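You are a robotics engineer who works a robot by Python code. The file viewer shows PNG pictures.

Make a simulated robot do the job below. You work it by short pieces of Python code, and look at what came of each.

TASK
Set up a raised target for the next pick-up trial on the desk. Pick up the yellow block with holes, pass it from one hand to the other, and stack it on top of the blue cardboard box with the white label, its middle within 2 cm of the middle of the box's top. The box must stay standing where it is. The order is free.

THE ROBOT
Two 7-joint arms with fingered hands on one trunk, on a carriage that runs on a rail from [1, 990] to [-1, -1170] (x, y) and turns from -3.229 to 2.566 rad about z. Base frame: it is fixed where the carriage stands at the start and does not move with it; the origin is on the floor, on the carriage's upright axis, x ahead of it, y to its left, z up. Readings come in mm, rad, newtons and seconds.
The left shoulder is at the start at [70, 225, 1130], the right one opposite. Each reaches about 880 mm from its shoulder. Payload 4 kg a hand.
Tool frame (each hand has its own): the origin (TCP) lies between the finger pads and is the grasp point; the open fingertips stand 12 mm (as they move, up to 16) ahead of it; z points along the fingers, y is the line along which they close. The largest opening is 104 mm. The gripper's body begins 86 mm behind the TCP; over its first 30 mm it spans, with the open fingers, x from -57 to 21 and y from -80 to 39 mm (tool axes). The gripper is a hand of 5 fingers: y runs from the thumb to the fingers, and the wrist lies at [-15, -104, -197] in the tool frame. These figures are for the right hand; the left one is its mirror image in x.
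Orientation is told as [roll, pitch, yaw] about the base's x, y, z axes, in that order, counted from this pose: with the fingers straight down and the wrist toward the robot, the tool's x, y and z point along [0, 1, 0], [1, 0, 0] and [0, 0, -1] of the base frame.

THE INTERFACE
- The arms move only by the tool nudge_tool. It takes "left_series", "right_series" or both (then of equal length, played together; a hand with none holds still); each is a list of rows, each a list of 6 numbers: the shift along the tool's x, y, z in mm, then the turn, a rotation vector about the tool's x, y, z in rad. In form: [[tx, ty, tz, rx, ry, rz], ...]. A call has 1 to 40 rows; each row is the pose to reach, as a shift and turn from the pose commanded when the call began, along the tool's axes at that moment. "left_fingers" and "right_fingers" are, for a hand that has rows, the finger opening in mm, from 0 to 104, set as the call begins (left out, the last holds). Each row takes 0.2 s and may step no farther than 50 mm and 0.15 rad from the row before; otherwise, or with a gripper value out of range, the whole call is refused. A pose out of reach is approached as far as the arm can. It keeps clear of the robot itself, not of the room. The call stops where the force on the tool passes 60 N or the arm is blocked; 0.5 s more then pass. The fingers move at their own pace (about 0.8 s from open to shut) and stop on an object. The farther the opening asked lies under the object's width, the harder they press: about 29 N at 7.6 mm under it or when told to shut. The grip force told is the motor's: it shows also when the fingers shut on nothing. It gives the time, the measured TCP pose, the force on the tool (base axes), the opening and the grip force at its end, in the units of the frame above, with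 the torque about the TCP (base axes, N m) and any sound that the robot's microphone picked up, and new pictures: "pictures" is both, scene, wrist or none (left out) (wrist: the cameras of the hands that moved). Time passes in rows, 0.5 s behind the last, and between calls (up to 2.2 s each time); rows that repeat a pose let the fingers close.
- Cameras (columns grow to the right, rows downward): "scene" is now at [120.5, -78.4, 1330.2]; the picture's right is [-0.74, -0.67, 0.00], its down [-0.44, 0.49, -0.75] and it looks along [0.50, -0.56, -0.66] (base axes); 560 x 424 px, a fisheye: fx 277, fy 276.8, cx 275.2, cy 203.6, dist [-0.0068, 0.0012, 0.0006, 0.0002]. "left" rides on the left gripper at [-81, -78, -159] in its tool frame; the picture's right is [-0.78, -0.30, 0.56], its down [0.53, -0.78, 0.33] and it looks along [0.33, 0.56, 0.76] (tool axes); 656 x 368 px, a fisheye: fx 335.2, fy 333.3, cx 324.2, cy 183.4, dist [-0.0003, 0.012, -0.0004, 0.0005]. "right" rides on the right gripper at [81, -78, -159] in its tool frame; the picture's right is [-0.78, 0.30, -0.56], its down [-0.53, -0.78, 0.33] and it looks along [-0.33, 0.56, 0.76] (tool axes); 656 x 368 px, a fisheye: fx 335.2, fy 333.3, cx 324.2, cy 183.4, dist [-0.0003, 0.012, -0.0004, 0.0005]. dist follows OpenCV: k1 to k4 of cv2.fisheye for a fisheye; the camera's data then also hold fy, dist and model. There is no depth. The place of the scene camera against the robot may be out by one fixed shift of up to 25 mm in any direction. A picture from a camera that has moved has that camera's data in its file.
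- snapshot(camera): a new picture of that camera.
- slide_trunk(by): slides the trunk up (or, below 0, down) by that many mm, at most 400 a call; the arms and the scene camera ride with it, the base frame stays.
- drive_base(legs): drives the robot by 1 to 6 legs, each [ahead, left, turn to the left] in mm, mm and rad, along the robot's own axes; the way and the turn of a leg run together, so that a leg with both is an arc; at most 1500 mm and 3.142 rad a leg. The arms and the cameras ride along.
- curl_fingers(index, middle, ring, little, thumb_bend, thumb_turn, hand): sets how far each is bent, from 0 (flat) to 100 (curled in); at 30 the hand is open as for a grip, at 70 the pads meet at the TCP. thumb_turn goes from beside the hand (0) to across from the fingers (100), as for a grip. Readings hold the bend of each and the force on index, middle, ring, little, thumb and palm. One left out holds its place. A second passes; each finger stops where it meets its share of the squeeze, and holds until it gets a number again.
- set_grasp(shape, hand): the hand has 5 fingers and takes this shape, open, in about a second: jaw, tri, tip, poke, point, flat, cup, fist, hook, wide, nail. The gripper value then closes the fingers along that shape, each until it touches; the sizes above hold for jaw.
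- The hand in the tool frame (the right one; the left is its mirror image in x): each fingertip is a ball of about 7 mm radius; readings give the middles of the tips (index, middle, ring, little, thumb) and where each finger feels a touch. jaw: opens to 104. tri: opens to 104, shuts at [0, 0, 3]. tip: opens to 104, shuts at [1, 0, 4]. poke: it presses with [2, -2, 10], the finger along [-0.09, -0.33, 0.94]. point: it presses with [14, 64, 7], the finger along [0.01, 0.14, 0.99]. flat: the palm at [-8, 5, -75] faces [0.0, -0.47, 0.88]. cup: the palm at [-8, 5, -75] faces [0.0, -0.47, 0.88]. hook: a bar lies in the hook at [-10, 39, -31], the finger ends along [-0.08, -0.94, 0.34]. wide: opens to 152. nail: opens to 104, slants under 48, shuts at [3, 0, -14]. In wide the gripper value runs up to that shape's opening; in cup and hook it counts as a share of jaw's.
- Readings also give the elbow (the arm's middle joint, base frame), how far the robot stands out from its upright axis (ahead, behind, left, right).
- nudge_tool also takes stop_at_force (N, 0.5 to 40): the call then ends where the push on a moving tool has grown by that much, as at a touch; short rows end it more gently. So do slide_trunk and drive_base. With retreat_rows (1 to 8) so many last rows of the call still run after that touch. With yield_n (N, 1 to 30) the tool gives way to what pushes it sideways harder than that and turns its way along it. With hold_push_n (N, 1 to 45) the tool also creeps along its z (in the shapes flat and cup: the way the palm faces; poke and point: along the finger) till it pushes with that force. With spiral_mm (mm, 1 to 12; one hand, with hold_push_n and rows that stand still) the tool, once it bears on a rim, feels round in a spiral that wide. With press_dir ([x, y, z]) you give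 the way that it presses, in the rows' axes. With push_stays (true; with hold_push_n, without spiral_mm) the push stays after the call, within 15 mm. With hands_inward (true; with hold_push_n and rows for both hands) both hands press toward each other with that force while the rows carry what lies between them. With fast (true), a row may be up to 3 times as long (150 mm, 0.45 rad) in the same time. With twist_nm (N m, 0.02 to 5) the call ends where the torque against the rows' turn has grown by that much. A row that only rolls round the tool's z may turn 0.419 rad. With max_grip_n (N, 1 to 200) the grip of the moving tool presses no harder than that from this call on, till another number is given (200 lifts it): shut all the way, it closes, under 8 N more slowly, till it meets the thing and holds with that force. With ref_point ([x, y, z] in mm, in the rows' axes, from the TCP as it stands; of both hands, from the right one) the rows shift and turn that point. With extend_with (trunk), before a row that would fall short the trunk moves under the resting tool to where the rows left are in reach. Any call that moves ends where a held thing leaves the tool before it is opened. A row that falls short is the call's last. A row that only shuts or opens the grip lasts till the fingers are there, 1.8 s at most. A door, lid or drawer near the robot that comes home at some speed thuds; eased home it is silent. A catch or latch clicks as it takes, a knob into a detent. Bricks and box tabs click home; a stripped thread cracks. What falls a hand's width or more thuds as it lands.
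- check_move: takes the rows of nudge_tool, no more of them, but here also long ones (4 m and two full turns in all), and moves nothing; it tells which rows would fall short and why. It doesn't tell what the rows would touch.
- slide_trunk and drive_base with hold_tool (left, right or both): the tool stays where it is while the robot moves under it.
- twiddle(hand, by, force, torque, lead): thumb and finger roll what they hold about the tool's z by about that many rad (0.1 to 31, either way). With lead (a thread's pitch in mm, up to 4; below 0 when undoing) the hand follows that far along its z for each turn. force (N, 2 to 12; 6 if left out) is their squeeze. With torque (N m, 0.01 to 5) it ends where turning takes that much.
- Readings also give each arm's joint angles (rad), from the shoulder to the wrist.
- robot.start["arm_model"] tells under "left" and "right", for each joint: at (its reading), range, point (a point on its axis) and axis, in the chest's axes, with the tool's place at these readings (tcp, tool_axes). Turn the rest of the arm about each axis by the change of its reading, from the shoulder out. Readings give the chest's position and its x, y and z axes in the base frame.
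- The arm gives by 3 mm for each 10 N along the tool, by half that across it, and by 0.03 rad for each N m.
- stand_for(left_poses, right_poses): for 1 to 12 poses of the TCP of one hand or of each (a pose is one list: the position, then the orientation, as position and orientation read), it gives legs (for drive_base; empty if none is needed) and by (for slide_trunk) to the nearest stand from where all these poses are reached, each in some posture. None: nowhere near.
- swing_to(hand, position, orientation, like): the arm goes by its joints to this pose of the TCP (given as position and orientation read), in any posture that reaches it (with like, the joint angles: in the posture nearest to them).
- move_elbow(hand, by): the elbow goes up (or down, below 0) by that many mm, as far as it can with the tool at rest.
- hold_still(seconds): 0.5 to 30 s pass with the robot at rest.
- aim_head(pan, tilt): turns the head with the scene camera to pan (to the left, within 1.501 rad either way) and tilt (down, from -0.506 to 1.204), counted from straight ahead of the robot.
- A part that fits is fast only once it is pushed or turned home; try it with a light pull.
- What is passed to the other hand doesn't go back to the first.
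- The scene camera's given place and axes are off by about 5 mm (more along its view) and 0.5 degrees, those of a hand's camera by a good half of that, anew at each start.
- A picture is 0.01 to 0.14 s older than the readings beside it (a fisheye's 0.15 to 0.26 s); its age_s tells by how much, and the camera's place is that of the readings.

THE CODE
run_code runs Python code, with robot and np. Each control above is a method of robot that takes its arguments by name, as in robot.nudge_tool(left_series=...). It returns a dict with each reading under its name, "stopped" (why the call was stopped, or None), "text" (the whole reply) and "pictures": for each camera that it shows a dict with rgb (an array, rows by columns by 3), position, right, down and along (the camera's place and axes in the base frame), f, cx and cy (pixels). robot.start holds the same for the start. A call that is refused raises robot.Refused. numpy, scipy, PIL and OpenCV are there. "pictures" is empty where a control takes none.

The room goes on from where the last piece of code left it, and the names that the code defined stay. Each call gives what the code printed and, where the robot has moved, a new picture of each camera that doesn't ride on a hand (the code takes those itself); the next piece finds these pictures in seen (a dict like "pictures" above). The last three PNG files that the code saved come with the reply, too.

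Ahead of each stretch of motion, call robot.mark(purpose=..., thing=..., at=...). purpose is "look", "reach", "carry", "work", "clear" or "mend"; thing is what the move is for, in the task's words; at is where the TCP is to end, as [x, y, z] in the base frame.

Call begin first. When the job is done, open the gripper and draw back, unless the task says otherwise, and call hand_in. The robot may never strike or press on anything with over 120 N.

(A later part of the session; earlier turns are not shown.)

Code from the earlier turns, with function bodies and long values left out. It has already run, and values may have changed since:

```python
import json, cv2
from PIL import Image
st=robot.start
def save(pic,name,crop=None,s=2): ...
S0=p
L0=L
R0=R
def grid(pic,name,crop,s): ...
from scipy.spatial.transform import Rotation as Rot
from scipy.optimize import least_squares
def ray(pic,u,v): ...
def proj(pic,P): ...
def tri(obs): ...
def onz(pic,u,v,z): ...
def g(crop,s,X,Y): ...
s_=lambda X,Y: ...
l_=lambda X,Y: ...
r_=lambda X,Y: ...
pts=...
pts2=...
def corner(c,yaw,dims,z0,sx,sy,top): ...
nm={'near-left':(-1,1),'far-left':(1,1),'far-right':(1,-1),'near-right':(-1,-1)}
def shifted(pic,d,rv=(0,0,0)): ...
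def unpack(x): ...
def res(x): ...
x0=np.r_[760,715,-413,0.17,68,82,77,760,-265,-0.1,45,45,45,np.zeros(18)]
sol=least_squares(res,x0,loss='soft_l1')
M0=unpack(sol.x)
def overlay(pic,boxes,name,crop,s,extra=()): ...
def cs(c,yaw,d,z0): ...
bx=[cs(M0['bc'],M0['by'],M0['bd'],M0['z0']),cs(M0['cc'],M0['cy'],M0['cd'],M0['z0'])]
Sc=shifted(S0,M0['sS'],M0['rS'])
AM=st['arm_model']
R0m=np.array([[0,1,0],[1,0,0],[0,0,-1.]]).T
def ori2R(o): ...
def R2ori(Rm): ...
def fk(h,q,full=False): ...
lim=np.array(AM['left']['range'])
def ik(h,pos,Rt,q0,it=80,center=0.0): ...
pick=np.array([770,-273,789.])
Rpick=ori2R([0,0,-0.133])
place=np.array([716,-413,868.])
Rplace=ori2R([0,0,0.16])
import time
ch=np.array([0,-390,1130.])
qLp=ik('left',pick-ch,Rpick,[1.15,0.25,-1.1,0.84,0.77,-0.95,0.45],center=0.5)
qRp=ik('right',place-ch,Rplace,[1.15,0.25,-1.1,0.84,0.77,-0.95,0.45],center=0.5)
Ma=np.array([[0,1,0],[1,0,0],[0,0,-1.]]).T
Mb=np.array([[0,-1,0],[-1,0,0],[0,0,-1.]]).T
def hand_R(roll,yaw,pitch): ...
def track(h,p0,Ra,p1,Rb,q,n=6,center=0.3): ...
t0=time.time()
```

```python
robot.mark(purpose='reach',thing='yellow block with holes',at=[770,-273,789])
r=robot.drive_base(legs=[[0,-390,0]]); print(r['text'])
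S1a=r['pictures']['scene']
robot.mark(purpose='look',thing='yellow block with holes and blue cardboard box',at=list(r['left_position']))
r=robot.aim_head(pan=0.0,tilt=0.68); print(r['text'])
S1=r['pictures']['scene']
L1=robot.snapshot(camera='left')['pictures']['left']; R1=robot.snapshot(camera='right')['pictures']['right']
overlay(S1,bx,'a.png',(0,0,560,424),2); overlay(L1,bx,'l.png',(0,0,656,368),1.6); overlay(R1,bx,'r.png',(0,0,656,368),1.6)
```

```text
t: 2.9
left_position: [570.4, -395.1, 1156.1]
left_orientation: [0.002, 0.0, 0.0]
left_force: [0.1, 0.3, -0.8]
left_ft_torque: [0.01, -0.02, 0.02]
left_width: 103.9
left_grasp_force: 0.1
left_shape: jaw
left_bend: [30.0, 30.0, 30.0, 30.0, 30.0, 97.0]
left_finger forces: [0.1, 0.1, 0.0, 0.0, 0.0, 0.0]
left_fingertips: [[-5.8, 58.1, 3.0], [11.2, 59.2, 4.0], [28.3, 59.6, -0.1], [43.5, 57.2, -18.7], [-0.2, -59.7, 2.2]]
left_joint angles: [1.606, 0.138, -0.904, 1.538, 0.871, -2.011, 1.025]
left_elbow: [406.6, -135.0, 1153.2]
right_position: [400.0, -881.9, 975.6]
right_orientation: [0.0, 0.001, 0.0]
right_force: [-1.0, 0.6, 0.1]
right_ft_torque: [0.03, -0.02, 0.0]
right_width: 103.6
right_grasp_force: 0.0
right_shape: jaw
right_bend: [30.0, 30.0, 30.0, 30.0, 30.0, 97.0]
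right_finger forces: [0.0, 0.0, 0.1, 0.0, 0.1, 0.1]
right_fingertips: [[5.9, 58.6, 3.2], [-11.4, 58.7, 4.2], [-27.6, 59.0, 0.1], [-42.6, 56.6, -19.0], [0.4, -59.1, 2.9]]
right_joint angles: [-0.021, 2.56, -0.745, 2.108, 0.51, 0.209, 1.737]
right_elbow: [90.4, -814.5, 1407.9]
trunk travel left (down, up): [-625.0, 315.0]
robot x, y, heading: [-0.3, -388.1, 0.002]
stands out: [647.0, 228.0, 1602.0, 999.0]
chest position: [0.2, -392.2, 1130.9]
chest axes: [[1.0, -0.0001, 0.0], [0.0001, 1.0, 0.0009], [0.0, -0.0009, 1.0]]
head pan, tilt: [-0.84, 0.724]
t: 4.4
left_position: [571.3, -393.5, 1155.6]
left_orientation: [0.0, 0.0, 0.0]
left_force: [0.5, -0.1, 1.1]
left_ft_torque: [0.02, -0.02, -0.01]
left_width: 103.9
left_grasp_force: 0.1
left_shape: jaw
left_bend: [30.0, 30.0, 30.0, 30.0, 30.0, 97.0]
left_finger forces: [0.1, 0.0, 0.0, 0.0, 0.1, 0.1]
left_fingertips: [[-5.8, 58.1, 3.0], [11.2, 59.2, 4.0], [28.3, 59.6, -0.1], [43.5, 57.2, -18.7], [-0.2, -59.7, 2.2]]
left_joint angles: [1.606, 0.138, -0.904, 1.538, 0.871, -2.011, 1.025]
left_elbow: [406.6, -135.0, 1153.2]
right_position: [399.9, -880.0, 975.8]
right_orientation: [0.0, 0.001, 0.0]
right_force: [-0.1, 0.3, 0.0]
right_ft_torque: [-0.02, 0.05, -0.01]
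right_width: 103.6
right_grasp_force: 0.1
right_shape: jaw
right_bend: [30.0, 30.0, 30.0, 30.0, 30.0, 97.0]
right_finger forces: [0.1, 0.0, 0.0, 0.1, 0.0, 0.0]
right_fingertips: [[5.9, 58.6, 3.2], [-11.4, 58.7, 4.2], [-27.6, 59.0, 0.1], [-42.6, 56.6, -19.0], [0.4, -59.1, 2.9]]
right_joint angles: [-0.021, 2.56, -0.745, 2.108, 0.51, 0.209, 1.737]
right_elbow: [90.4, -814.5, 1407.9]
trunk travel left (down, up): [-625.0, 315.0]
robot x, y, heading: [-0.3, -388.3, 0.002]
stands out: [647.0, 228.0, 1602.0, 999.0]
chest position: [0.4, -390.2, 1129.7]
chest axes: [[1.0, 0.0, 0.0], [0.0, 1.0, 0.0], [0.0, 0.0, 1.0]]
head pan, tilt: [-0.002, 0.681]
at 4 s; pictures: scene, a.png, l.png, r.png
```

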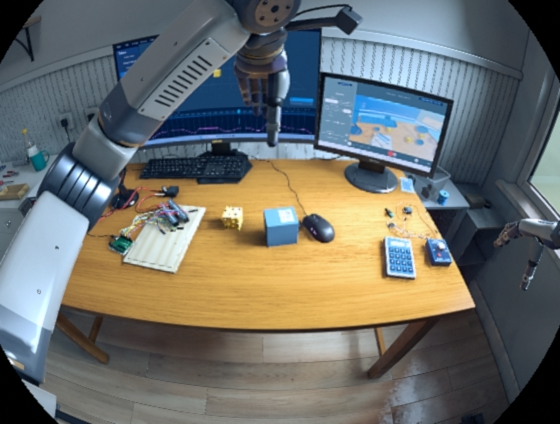

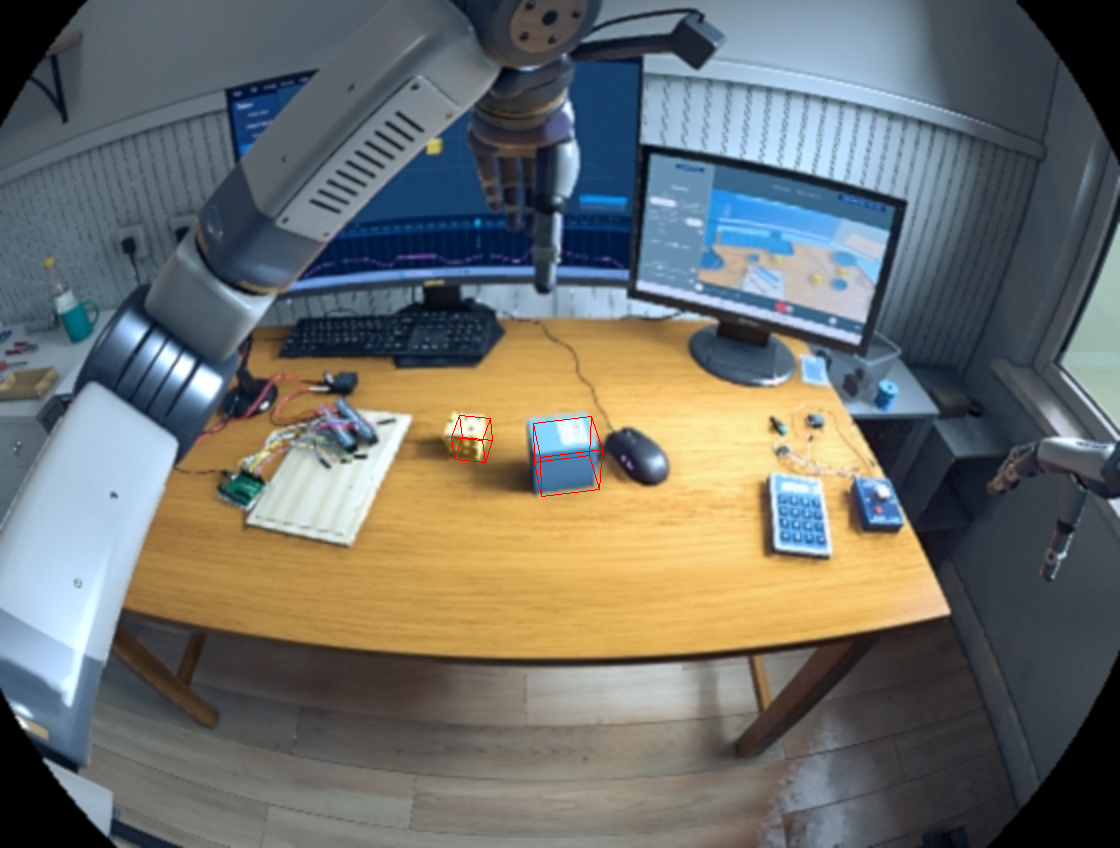

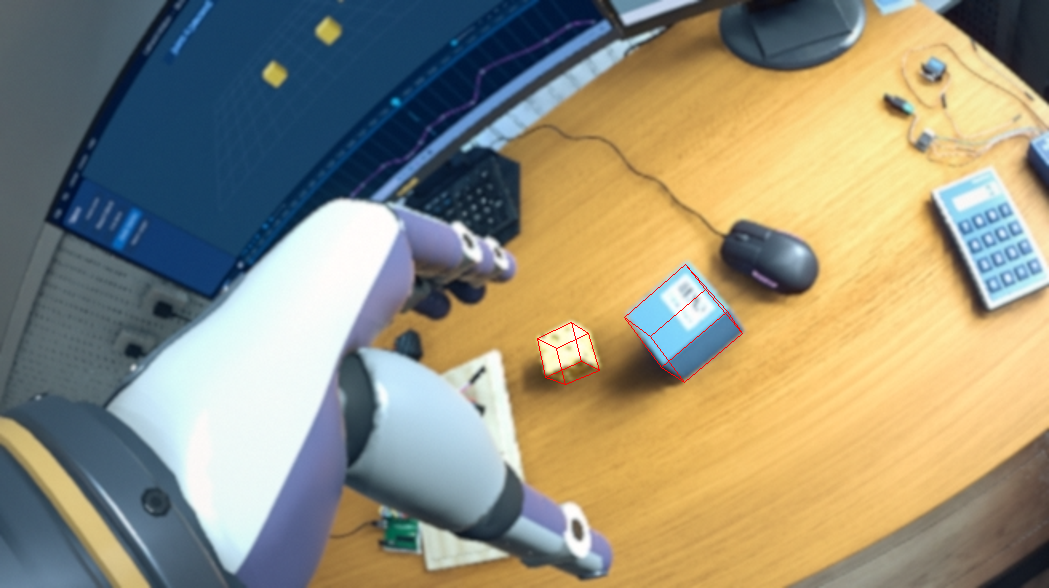

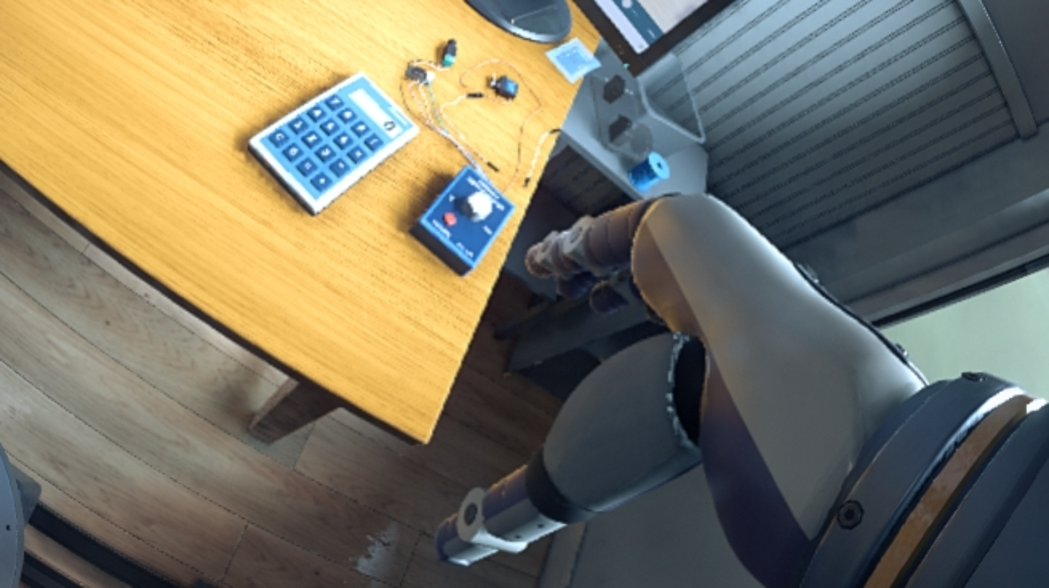

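```python
overlay(L1,bx,'l.png',(325,155,475,250),7); grid(L1,'l2.png',(325,155,475,250),7); grid(S1,'a.png',(210,195,310,255),10)
last=r
cmd={h:(np.array(r[h+'_position'],float),ori2R(r[h+'_orientation'])) for h in('left','right')}
def rows_from(h,poses,ref=None):
    p0,Ra=ref or cmd[h]
    return [list(map(float,np.r_[Ra.T@(p_-p0),Rot.from_matrix(Ra.T@R_).as_rotvec()])) for p_,R_ in poses]
def ease(n,a=0.25):
    t=np.linspace(0,1,400); v=np.minimum(1,np.minimum(t,1-t)/a+0.15); s=np.cumsum(v); s=(s-s[0])/(s[-1]-s[0])
    return np.interp(np.linspace(0,1,n+1)[1:],t,s)
def bez(P,s):
    P=[np.array(x,float) for x in P]
    while len(P)>1: P=[a+(b-a)*s for a,b in zip(P[:-1],P[1:])]
    return P[0]
def path(P,Ra,Rb,n,r0=0,r1=1):
    ts=np.linspace(0,1,300); C=np.array([bez(P,t) for t in ts]); d=np.r_[0,np.cumsum(np.linalg.norm(np.diff(C,axis=0),axis=1))]
    rv=Rot.from_matrix(Rb@Ra.T).as_rotvec(); out=[]
    for s in ease(n):
        t=np.interp(s*d[-1],d,ts) if d[-1]>0 else s
        u=np.clip((s-r0)/(r1-r0),0,1)
        out.append((bez(P,t),Rot.from_rotvec(rv*u).as_matrix()@Ra))
    return out
def steps(rows):
    a=np.vstack([np.zeros(6),rows]); 
    return np.linalg.norm(np.diff(a[:,:3],axis=0),axis=1).max().round(1), max((Rot.from_rotvec(x[3:]).inv()*Rot.from_rotvec(y[3:])).magnitude() for x,y in zip(a[:-1],a[1:]))
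hover=np.array([770,-270,865.])
ps=path([cmd['left'][0],[740,-290,1020],hover],cmd['left'][1],Rpick,13)
rows=rows_from('left',ps+[(np.array([770,-270,788.]),Rpick)]); print(steps(rows[:-1]))
print(robot.check_move(left_series=rows)['text'])
```

```text
(np.float64(35.8), 0.012486128732053759)
every row is in reach
left fingertips at the last pose, as now bent (base frame): [[826.0, -285.0, 786.0], [829.0, -268.0, 785.0], [833.0, -251.0, 789.0], [832.0, -236.0, 808.0], [711.0, -263.0, 787.0]]
at 4 s; pictures: scene, l.png, l2.png, a.png
```

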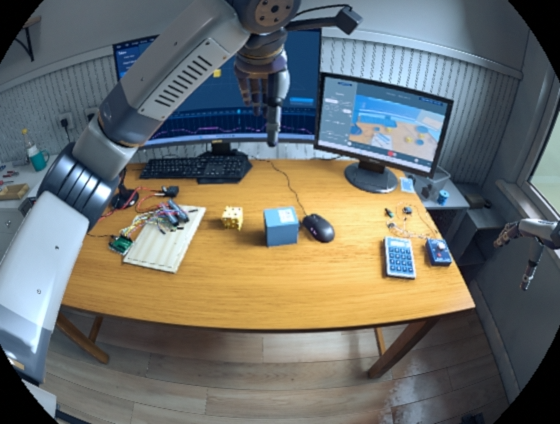

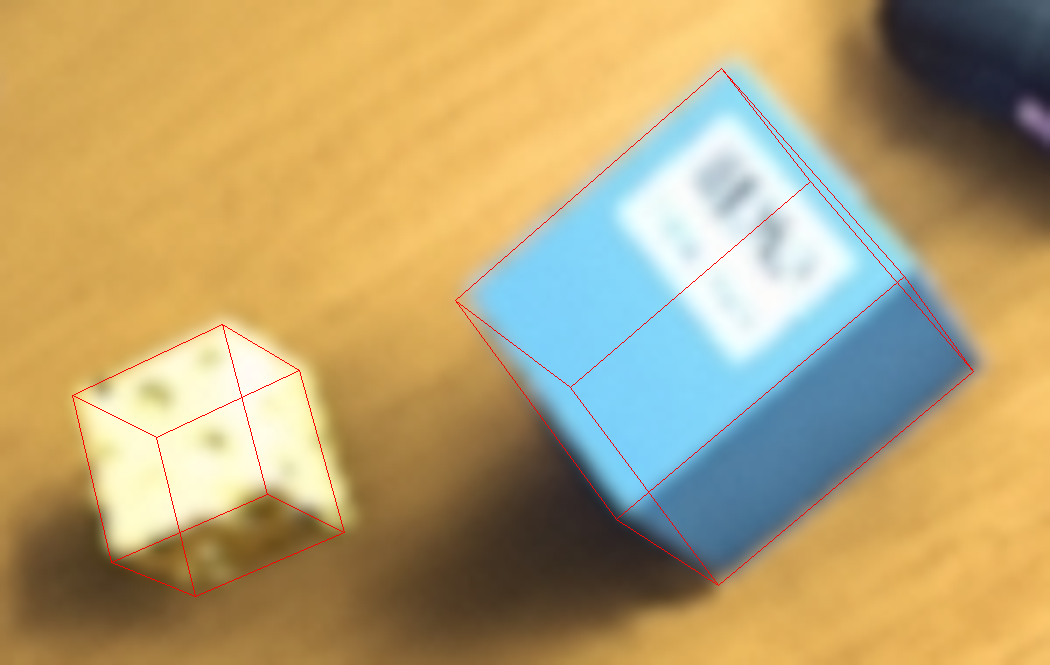

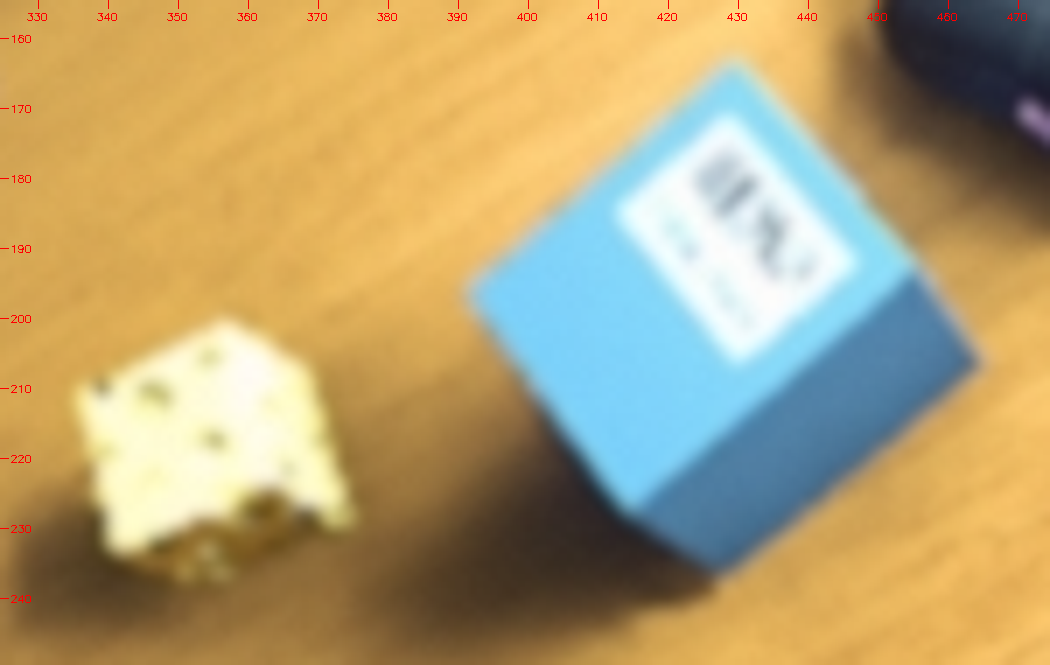

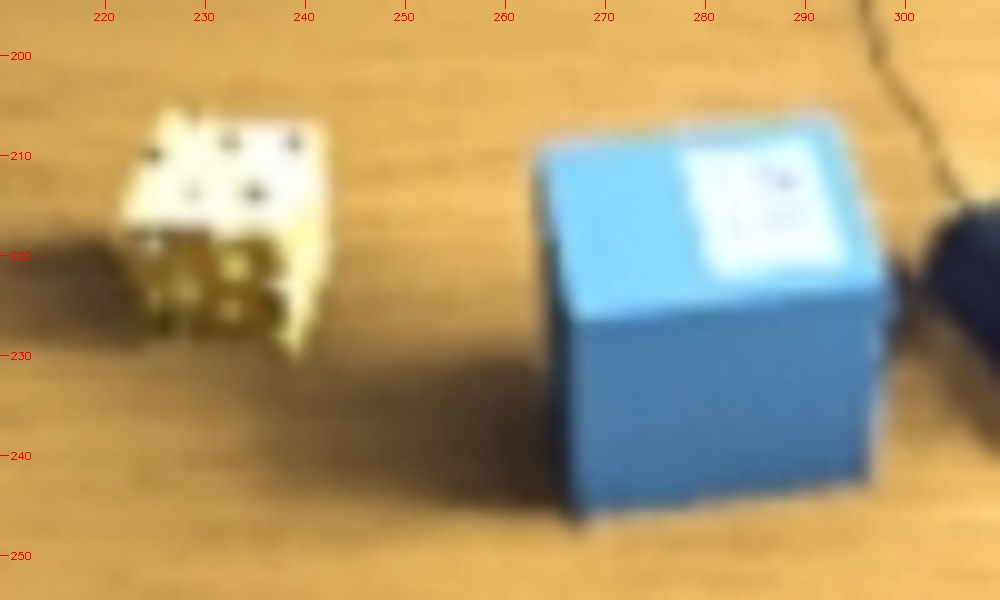

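```python
def go(left=None,right=None,**kw):
    global last
    a={}
    if left is not None: a['left_series']=rows_from('left',left)
    if right is not None: a['right_series']=rows_from('right',right)
    r=robot.nudge_tool(**a,**kw); last=r
    for h,ps in(('left',left),('right',right)):
        if ps is not None:
            if r['stopped']: cmd[h]=(np.array(r[h+'_position'],float),ori2R(r[h+'_orientation']))
            else: cmd[h]=ps[-1]
    print(r['text']); return r
robot.mark(purpose='reach',thing='yellow block with holes',at=[770,-272,789])
hover=np.array([770,-272,860.])
ps=path([cmd['left'][0],[760,-285,1020],hover],cmd['left'][1],Rpick,12)
r=go(left=ps,left_fingers=84,pictures='both')
L2=robot.snapshot(camera='left')['pictures']['left']
overlay(L2,bx,'l.png',(250,120,550,368),3.5); grid(L2,'l2.png',(300,200,450,340),7)
```

```text
t: 7.3
left_position: [768.5, -271.7, 859.4]
left_orientation: [0.002, -0.001, -0.131]
left_force: [0.5, 1.0, -0.5]
left_ft_torque: [0.0, 0.02, 0.02]
left_width: 81.2
left_grasp_force: 0.0
left_shape: jaw
left_bend: [38.0, 38.0, 38.0, 38.0, 39.0, 98.0]
left_finger forces: [0.0, 0.0, 0.1, 0.1, 0.0, 0.0]
left_fingertips: [[-6.4, 49.0, 3.3], [10.9, 48.5, 4.8], [26.8, 50.0, -0.7], [43.1, 49.7, -14.9], [-0.1, -49.8, 3.1]]
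left_joint angles: [1.271, 0.29, -1.164, 0.934, 0.853, -1.065, 0.503]
left_elbow: [391.0, -87.2, 1040.6]
right_position: [400.0, -879.9, 975.5]
right_orientation: [0.0, 0.001, 0.0]
right_force: [-0.9, -0.4, 0.0]
right_ft_torque: [0.0, 0.01, 0.0]
right_width: 103.6
right_grasp_force: 0.0
right_shape: jaw
right_bend: [30.0, 30.0, 30.0, 30.0, 30.0, 97.0]
right_finger forces: [0.0, 0.0, 0.1, 0.0, 0.0, 0.0]
right_fingertips: [[5.9, 58.6, 3.2], [-11.4, 58.7, 4.2], [-27.6, 59.0, 0.1], [-42.6, 56.6, -19.0], [0.4, -59.1, 2.9]]
right_joint angles: [-0.021, 2.553, -0.745, 2.11, 0.508, 0.202, 1.733]
right_elbow: [91.0, -816.0, 1406.0]
left joints allow a turn about the tool's z of: [0.873, -1.047]
trunk travel left (down, up): [-625.0, 315.0]
robot x, y, heading: [-0.3, -388.3, 0.002]
stands out: [845.0, 228.0, 1602.0, 999.0]
chest position: [-0.1, -391.1, 1132.6]
chest axes: [[1.0, 0.0, -0.0001], [0.0, 1.0, 0.0001], [0.0001, -0.0001, 1.0]]
head pan, tilt: [-0.002, 0.681]
at 7 s; pictures: scene, l.png, l2.png
```

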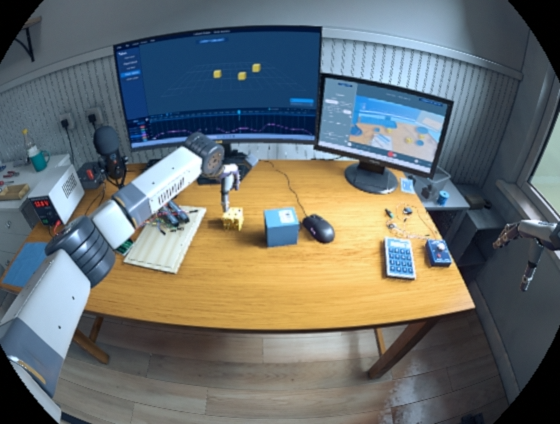

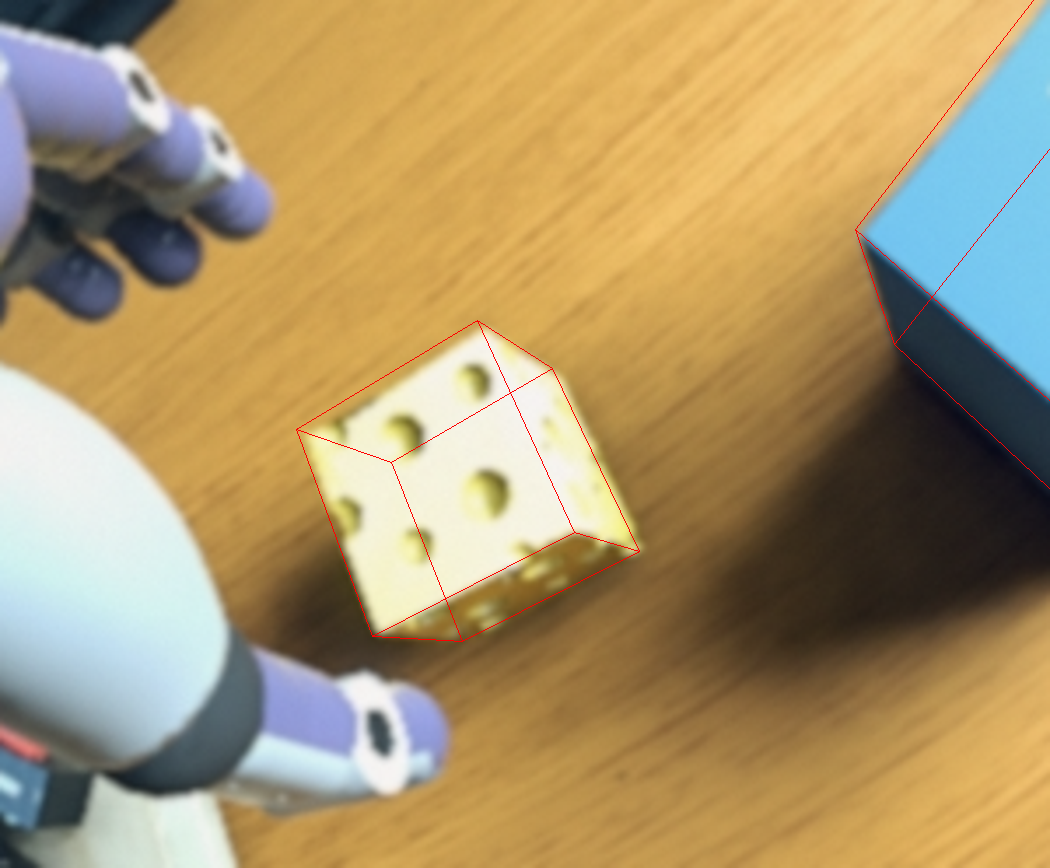

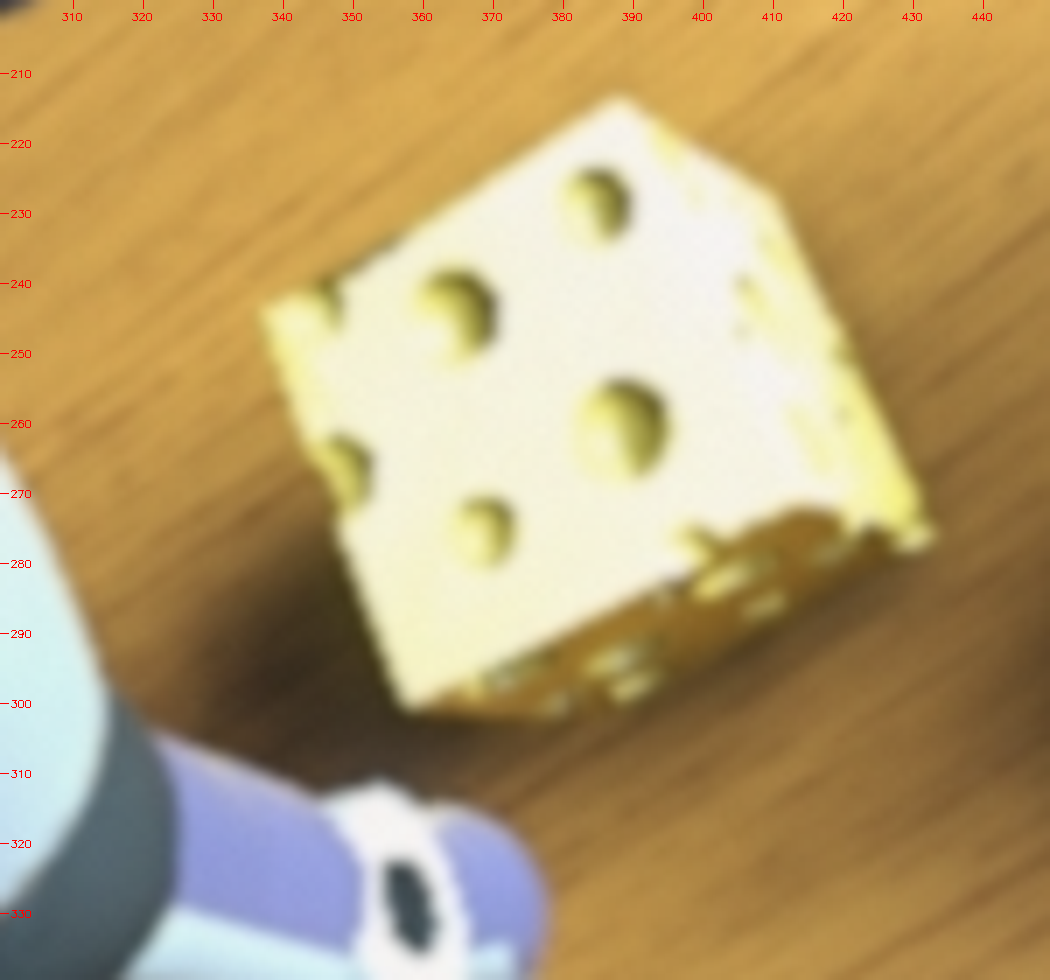

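```python
l1=lambda X,Y:(L1,)+g((325,155),7,X,Y); l2=lambda X,Y:(L2,)+g((300,200),7,X,Y); s1=lambda X,Y:(S1,)+g((210,195),10,X,Y)
pts['top near-left']+=[l1(623,517),s1(573,320)];pts['top far-left']+=[l1(464,294),s1(534,148)];pts['top far-right']+=[l1(734,58),s1(833,112)];pts['top near-right']+=[l1(917,268),s1(889,283)]
pts['bot near-left']+=[l1(721,583),s1(577,523)];pts['bot near-right']+=[l1(985,363),s1(872,484)]
pts2['t near-left']+=[l2(404,712),l1(110,555)];pts2['t far-left']+=[l2(260,308),l1(72,391)];pts2['t far-right']+=[l2(621,93),l1(226,316)];pts2['t near-right']+=[l2(815,500)]
pts2['b near-right']+=[l2(938,538),l1(355,522)];pts2['b far-right']=[l2(777,195),l1(307,365)]
def toolcam(pic,d,rv):
    B=np.array([pic['right'],pic['down'],pic['along']]).T
    return shifted(pic,B@d,B@rv)
def cams_of(m):
    c={id(x):toolcam(x,m['sL'],m['rL']) for x in(L0,L1,L2)}; c[id(R0)]=toolcam(R0,m['sR'],m['rR'])
    for x in(S0,S1): c[id(x)]=shifted(toolcam(x,m['sS'],m['rS']),m['sB'])
    return c
def unpack2(x): m=unpack(x); m['sB']=x[31:34]; return m
def res2(x):
    m=unpack2(x); cams=cams_of(m); r=[]
    for k,o in pts.items():
        a,b=k.split(); P=corner(m['bc'],m['by'],m['bd'],m['z0'],*nm[b],a=='top')
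        for pic,u,v in o: r+=list((proj(cams[id(pic)],P)-[u,v])/0.7)
    for k,o in pts2.items():
        a,b=k.split(); P=corner(m['cc'],m['cy'],m['cd'],m['z0'],*nm[b],a=='t')
        for pic,u,v in o: r+=list((proj(cams[id(pic)],P)-[u,v])/(0.8 if a=='t' else 1.2))
    r+=list(m['sS']/4)+list(m['rS']/0.006)+list(m['sL']/2.5)+list(m['rL']/0.004)+list(m['sR']/2.5)+list(m['rR']/0.004)+list(m['sB']/12)
    return np.array(r)
sol2=least_squares(res2,np.r_[sol.x[:13],np.zeros(21)],loss='soft_l1'); M1=unpack2(sol2.x)
np.set_printoptions(precision=3)
for k,v in M1.items(): print(k,np.round(v,3))
print(np.round(sol2.fun,1))
for n,P in (('idx',r['left_fingertips'][0]),('th',r['left_fingertips'][4])): print(n,proj(L2,np.array(r['left_position'])+ori2R(r['left_orientation'])@P))
```

```text
z0 754.597
bc [ 718.074 -414.01 ]
by 0.162
bd [69.804 84.055 77.432]
cc [ 770.946 -272.38 ]
cy -0.13
cd [49.005 48.5   46.808]
sS [1.031 0.193 0.826]
rS [-0.001  0.003 -0.001]
sL [-2.144 -1.531  1.077]
rL [-0.005  0.002 -0.001]
sR [-0.854  2.175 -0.934]
rR [-0.002 -0.001 -0.001]
sB [ 0.07  -4.568 -6.614]
[-0.5 -0.3  0.3 -0.2 -0.5 -0.7  0.4 -0.6 -0.2 -0.1  0.  -0.3 -0.4 -0.5 -0.   0.1 -0.3 -0.1  0.3 -0.  -0.6 -0.1  0.6  0.9  0.   0.2 -0.5  0.3 -0.1  0.7 -0.2  0.5 -0.8
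  0.1  0.1  0.2 -0.3  0.1 -0.1  0.   0.2  0.8 -0.   1.5 -0.6  0.4  0.8 -0.6  0.  -0.4  1.  -0.3  0.9 -1.4  1.3  0.3 -0.5  0.2  0.  -0.1 -0.1 -0.2 -0.1 -0.5  0.3 -0.4
  0.7  0.2  0.2  0.3 -0.   0.1 -0.4  0.2  0.6  0.4 -0.   0.5  0.5 -0.   0.2 -0.5  0.1  0.9  0.1 -1.1 -0.2 -0.4 -0.4  0.3  0.4 -0.3  0.4  0.  -0.2 -0.4  0.5  0.3 -0.5
  0.4 -0.1  0.5 -1.2  0.8 -0.5 -1.  -0.1  0.5  0.3  0.   0.2 -0.1  0.5 -0.1 -0.9 -0.6  0.4 -1.3  0.5 -0.3 -0.3  0.9 -0.4 -0.5 -0.2 -0.2  0.  -0.4 -0.6]
idx [315.45 176.76]
th [359.346 324.818]
at 7 s; pictures: none, as the robot has not moved
```

```python
bx=[cs(M1['bc'],M1['by'],M1['bd'],M1['z0']),cs(M1['cc'],M1['cy'],M1['cd'],M1['z0'])]
gp=np.array([772.3,-268.7,788.])
robot.mark(purpose='reach',thing='yellow block with holes',at=list(gp))
ps=path([cmd['left'][0],gp],cmd['left'][1],Rpick,5)
r=go(left=ps)
if not r['stopped'] and np.linalg.norm(r['left_force'])<5:
    r=go(left=[cmd['left']],left_fingers=39)
L3=robot.snapshot(camera='left')['pictures']['left']
overlay(L3,bx,'l.png',(220,100,520,368),3.5)
```

```text
t: 8.7
left_position: [772.1, -270.5, 788.2]
left_orientation: [0.002, -0.001, -0.131]
left_force: [0.5, -0.3, -0.1]
left_ft_torque: [-0.04, 0.01, 0.0]
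left_width: 81.2
left_grasp_force: 0.1
left_shape: jaw
left_bend: [38.0, 38.0, 38.0, 38.0, 39.0, 98.0]
left_finger forces: [0.0, 0.0, 0.0, 0.1, 0.0, 0.1]
left_fingertips: [[-6.4, 49.0, 3.3], [10.9, 48.5, 4.8], [26.8, 50.0, -0.7], [43.1, 49.7, -14.9], [-0.1, -49.8, 3.1]]
left_joint angles: [1.182, 0.236, -1.168, 0.799, 0.815, -0.922, 0.468]
left_elbow: [383.2, -104.4, 1011.9]
right_position: [400.0, -880.0, 975.8]
right_orientation: [0.0, 0.001, 0.0]
right_force: [1.0, -0.7, -0.4]
right_ft_torque: [0.03, 0.02, 0.03]
right_width: 103.6
right_grasp_force: 0.0
right_shape: jaw
right_bend: [30.0, 30.0, 30.0, 30.0, 30.0, 97.0]
right_finger forces: [0.1, 0.1, 0.0, 0.0, 0.1, 0.1]
right_fingertips: [[5.9, 58.6, 3.2], [-11.4, 58.7, 4.2], [-27.6, 59.0, 0.1], [-42.6, 56.6, -19.0], [0.4, -59.1, 2.9]]
right_joint angles: [-0.021, 2.553, -0.745, 2.11, 0.508, 0.202, 1.733]
right_elbow: [91.0, -816.0, 1406.0]
left joints allow a turn about the tool's z of: [0.524, -0.873]
trunk travel left (down, up): [-625.0, 315.0]
robot x, y, heading: [-0.3, -388.3, 0.002]
stands out: [848.0, 228.0, 1602.0, 999.0]
chest position: [-0.3, -391.0, 1132.6]
chest axes: [[1.0, 0.0001, 0.0], [-0.0001, 1.0, 0.0], [0.0, 0.0, 1.0]]
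head pan, tilt: [-0.002, 0.681]
t: 10.2
left_position: [772.1, -270.7, 788.5]
left_orientation: [0.002, -0.003, -0.131]
left_force: [0.5, 0.1, 0.8]
left_mean force: [0.08, -0.07, 0.14]
left_ft_torque: [0.0, 0.01, 0.01]
left_width: 39.6
left_grasp_force: 12.4
left_shape: jaw
left_bend: [53.0, 53.0, 58.0, 59.0, 55.0, 100.0]
left_finger forces: [11.8, 7.5, 1.6, 0.0, 19.8, 0.0]
left_fingertips: [[-6.3, 28.6, 3.8], [11.1, 28.8, 3.6], [27.5, 23.8, -0.2], [43.0, 23.8, -11.9], [-1.3, -27.9, 3.0]]
left_touch: [[-6.0, 25.1, 4.0], [10.5, 24.8, 3.7], [23.4, 23.9, -1.4], -, [-0.3, -22.8, 3.1]]
left_joint angles: [1.182, 0.236, -1.168, 0.801, 0.813, -0.922, 0.469]
left_elbow: [383.2, -104.4, 1011.9]
right_position: [399.9, -880.0, 975.9]
right_orientation: [0.0, 0.001, 0.0]
right_force: [0.0, 0.8, -0.5]
right_mean force: [-0.14, -0.12, 0.09]
right_ft_torque: [-0.02, 0.03, 0.02]
right_width: 103.6
right_grasp_force: 0.1
right_shape: jaw
right_bend: [30.0, 30.0, 30.0, 30.0, 30.0, 97.0]
right_finger forces: [0.0, 0.1, 0.0, 0.0, 0.0, 0.0]
right_fingertips: [[5.9, 58.6, 3.2], [-11.4, 58.7, 4.2], [-27.6, 59.0, 0.1], [-42.6, 56.6, -19.0], [0.4, -59.1, 2.9]]
right_joint angles: [-0.021, 2.553, -0.745, 2.11, 0.508, 0.202, 1.733]
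right_elbow: [91.0, -816.0, 1406.0]
left joints allow a turn about the tool's z of: [0.524, -0.873]
trunk travel left (down, up): [-625.0, 315.0]
robot x, y, heading: [-0.3, -388.3, 0.002]
stands out: [839.0, 228.0, 1602.0, 999.0]
chest position: [-0.4, -391.0, 1132.6]
chest axes: [[1.0, 0.0, 0.0001], [0.0, 1.0, 0.0], [-0.0001, 0.0, 1.0]]
head pan, tilt: [-0.002, 0.681]
at 10 s; pictures: scene, l.png
```

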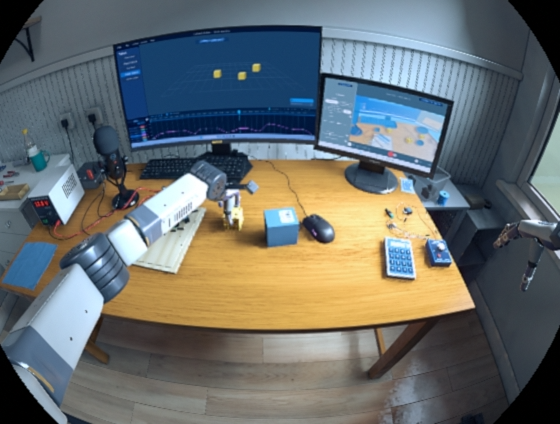

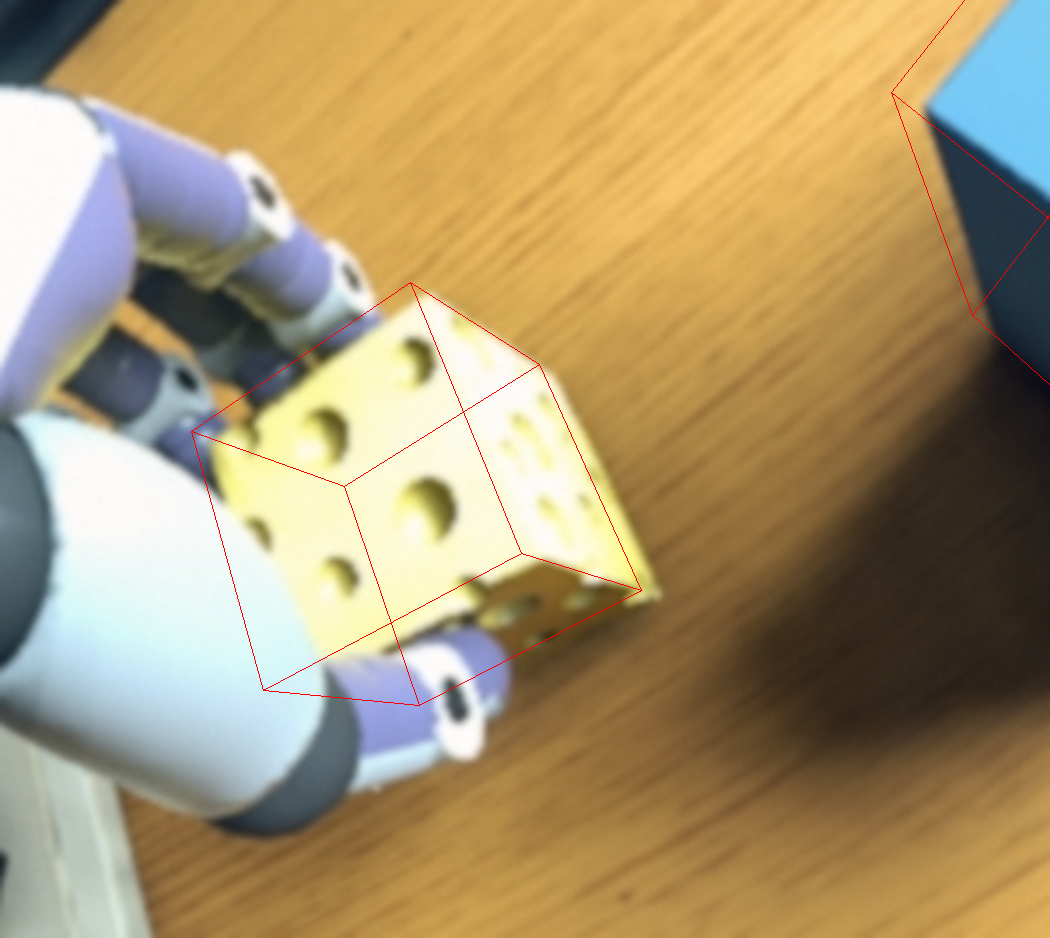

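```python
L3c=toolcam(L3,M1['sL'],M1['rL'])
overlay(L3c,bx,'l.png',(220,0,656,368),2.5); grid(L3,'l2.png',(270,170,420,310),7)
pL=np.array(last['left_position']);RLm=ori2R(last['left_orientation'])
print('block in left tool',RLm.T@(np.r_[M1['cc'],M1['z0']+M1['cd'][2]/2]-pL))
ch=np.array(last['chest position'])
H=np.array([590,-385,1010.]); RL=hand_R(0.15,0,0); RR=RL@Ma
psL=path([cmd['left'][0],cmd['left'][0]+[0,0,150],[640,-300,1010],H],cmd['left'][1],RL,18,r0=0.15)
rows=rows_from('left',psL); print(steps(rows)); print(robot.check_move(left_series=rows)['text'])
pre=H+[0,-100,0]
psR=path([cmd['right'][0],[520,-720,1010],pre],cmd['right'][1],RR,20)
rows=rows_from('right',psR); print(steps(rows)); print(robot.check_move(right_series=rows)['text'])
q0=np.array(last['right_joint angles'])
q1=ik('right',pre-ch,RR,[1.12,0.72,-0.99,1.82,1.83,-1.13,2.5],center=0.3);print(q1)
for s in np.linspace(0,1,11):
    p_,R_,P,A=fk('right',q0+(q1[0]-q0)*s,True); print(round(s,1),(p_+ch).round(),R_[:,2],(P[3]+ch).round())
q=q0
for p_,R_ in psR:
    q,e1,e2,el=ik('right',p_-ch,R_,q,it=14,center=0.1); print(q,round(e1,1),(el+ch).round())
```

```text
block in left tool [-1.837 -0.956 10.493]
(np.float64(23.6), 0.12688571030933593)
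every row is in reach
left fingertips at the last pose, as now bent (base frame): [[619.0, -390.0, 1012.0], [616.0, -390.0, 995.0], [608.0, -386.0, 979.0], [607.0, -374.0, 965.0], [562.0, -389.0, 1016.0]]
(np.float64(27.0), 0.13317859944304825)
right hand would fall short: row 5, 6, 7, 8, 9, 10, 11, 12, 13, 14, 15, 16, 17, 18, 19, 20 (row 5: joint 2, 7 at its end (1 is at the shoulder); short by 16.0 mm and 0.07 rad; another posture of the arm reaches the last pose; with extend_with the robot looks for a place from which the rows are in reach)
right fingertips at the last pose, as now bent (base frame): [[587.0, -482.0, 952.0], [570.0, -481.0, 954.0], [553.0, -485.0, 956.0], [539.0, -504.0, 960.0], [599.0, -483.0, 1069.0]]
(array([ 1.194,  0.744, -1.016,  1.425,  2.078, -1.368,  2.227]), np.float64(3.06111178766429e-13), np.float64(3.685729220456552e-15), array([ 317.25 , -442.706,  -86.427]))
0.0 [ 399. -880.  976.] [-0.001 -0.001 -1.   ] [  90. -816. 1408.]
0.1 [ 434. -915.  981.] [ 0.192  0.125 -0.973] [  60. -863. 1367.]
0.2 [ 460. -944.  974.] [ 0.351  0.235 -0.907] [  42. -901. 1317.]
0.3 [ 483. -957.  954.] [ 0.469  0.337 -0.817] [  38. -930. 1261.]
0.4 [ 509. -948.  926.] [ 0.545  0.44  -0.714] [  49. -949. 1203.]
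0.5 [ 539. -912.  899.] [ 0.577  0.55  -0.604] [  74. -956. 1149.]
0.6 [ 571. -850.  883.] [ 0.564  0.668 -0.486] [ 112. -953. 1102.]
0.7 [ 599. -768.  885.] [ 0.501  0.787 -0.36 ] [ 159. -938. 1067.]
0.8 [ 615. -673.  909.] [ 0.384  0.894 -0.231] [ 212. -913. 1045.]
0.9 [ 613. -576.  952.] [ 0.215  0.971 -0.107] [ 266. -877. 1038.]
1.0 [ 590. -485. 1010.] [-0.  1. -0.] [ 317. -834. 1046.]
[-0.059  2.566 -0.717  2.1    0.501  0.217  1.8  ] 3.0 [ 101. -812. 1409.]
[-0.11   2.566 -0.675  2.084  0.452  0.243  1.949] 12.9 [ 116. -812. 1408.]
[-0.164  2.566 -0.617  2.057  0.331  0.283  2.201] 21.3 [ 131. -811. 1405.]
[-0.212  2.566 -0.537  2.014  0.137  0.347  2.546] 23.3 [ 145. -810. 1402.]
[-0.25   2.566 -0.434  1.956 -0.085  0.442  2.918] 17.0 [ 157. -808. 1400.]
[-0.319  2.566 -0.368  1.896 -0.051  0.537  3.002] 21.6 [ 176. -807. 1394.]
[-0.398  2.566 -0.34   1.839  0.087  0.628  3.002] 31.3 [ 196. -807. 1385.]
[-0.467  2.566 -0.324  1.787  0.213  0.716  3.002] 40.4 [ 213. -806. 1376.]
[-0.529  2.566 -0.317  1.744  0.329  0.798  3.002] 50.5 [ 228. -806. 1366.]
[-0.584  2.566 -0.314  1.71   0.437  0.87   3.002] 61.9 [ 241. -806. 1357.]
[-0.631  2.566 -0.312  1.687  0.537  0.932  3.002] 74.2 [ 251. -806. 1349.]
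[-0.671  2.566 -0.309  1.673  0.63   0.981  3.002] 87.0 [ 260. -806. 1342.]
[-0.704  2.566 -0.301  1.668  0.717  1.018  3.002] 99.5 [ 267. -806. 1335.]
[-0.732  2.566 -0.287  1.669  0.796  1.043  3.002] 111.4 [ 272. -806. 1330.]
[-0.755  2.566 -0.265  1.675  0.869  1.055  3.002] 122.3 [ 277. -806. 1325.]
[-0.773  2.566 -0.236  1.684  0.937  1.056  3.002] 132.0 [ 281. -805. 1321.]
[-0.787  2.566 -0.205  1.692  0.991  1.047  3.002] 139.4 [ 284. -805. 1318.]
[-0.797  2.566 -0.177  1.699  1.031  1.035  3.002] 144.5 [ 286. -804. 1316.]
[-0.804  2.566 -0.156  1.704  1.057  1.025  3.002] 147.8 [ 287. -804. 1315.]
[-0.808  2.566 -0.143  1.706  1.071  1.018  3.002] 149.5 [ 288. -804. 1314.]
at 10 s; pictures: scene, l.png, l2.png
```

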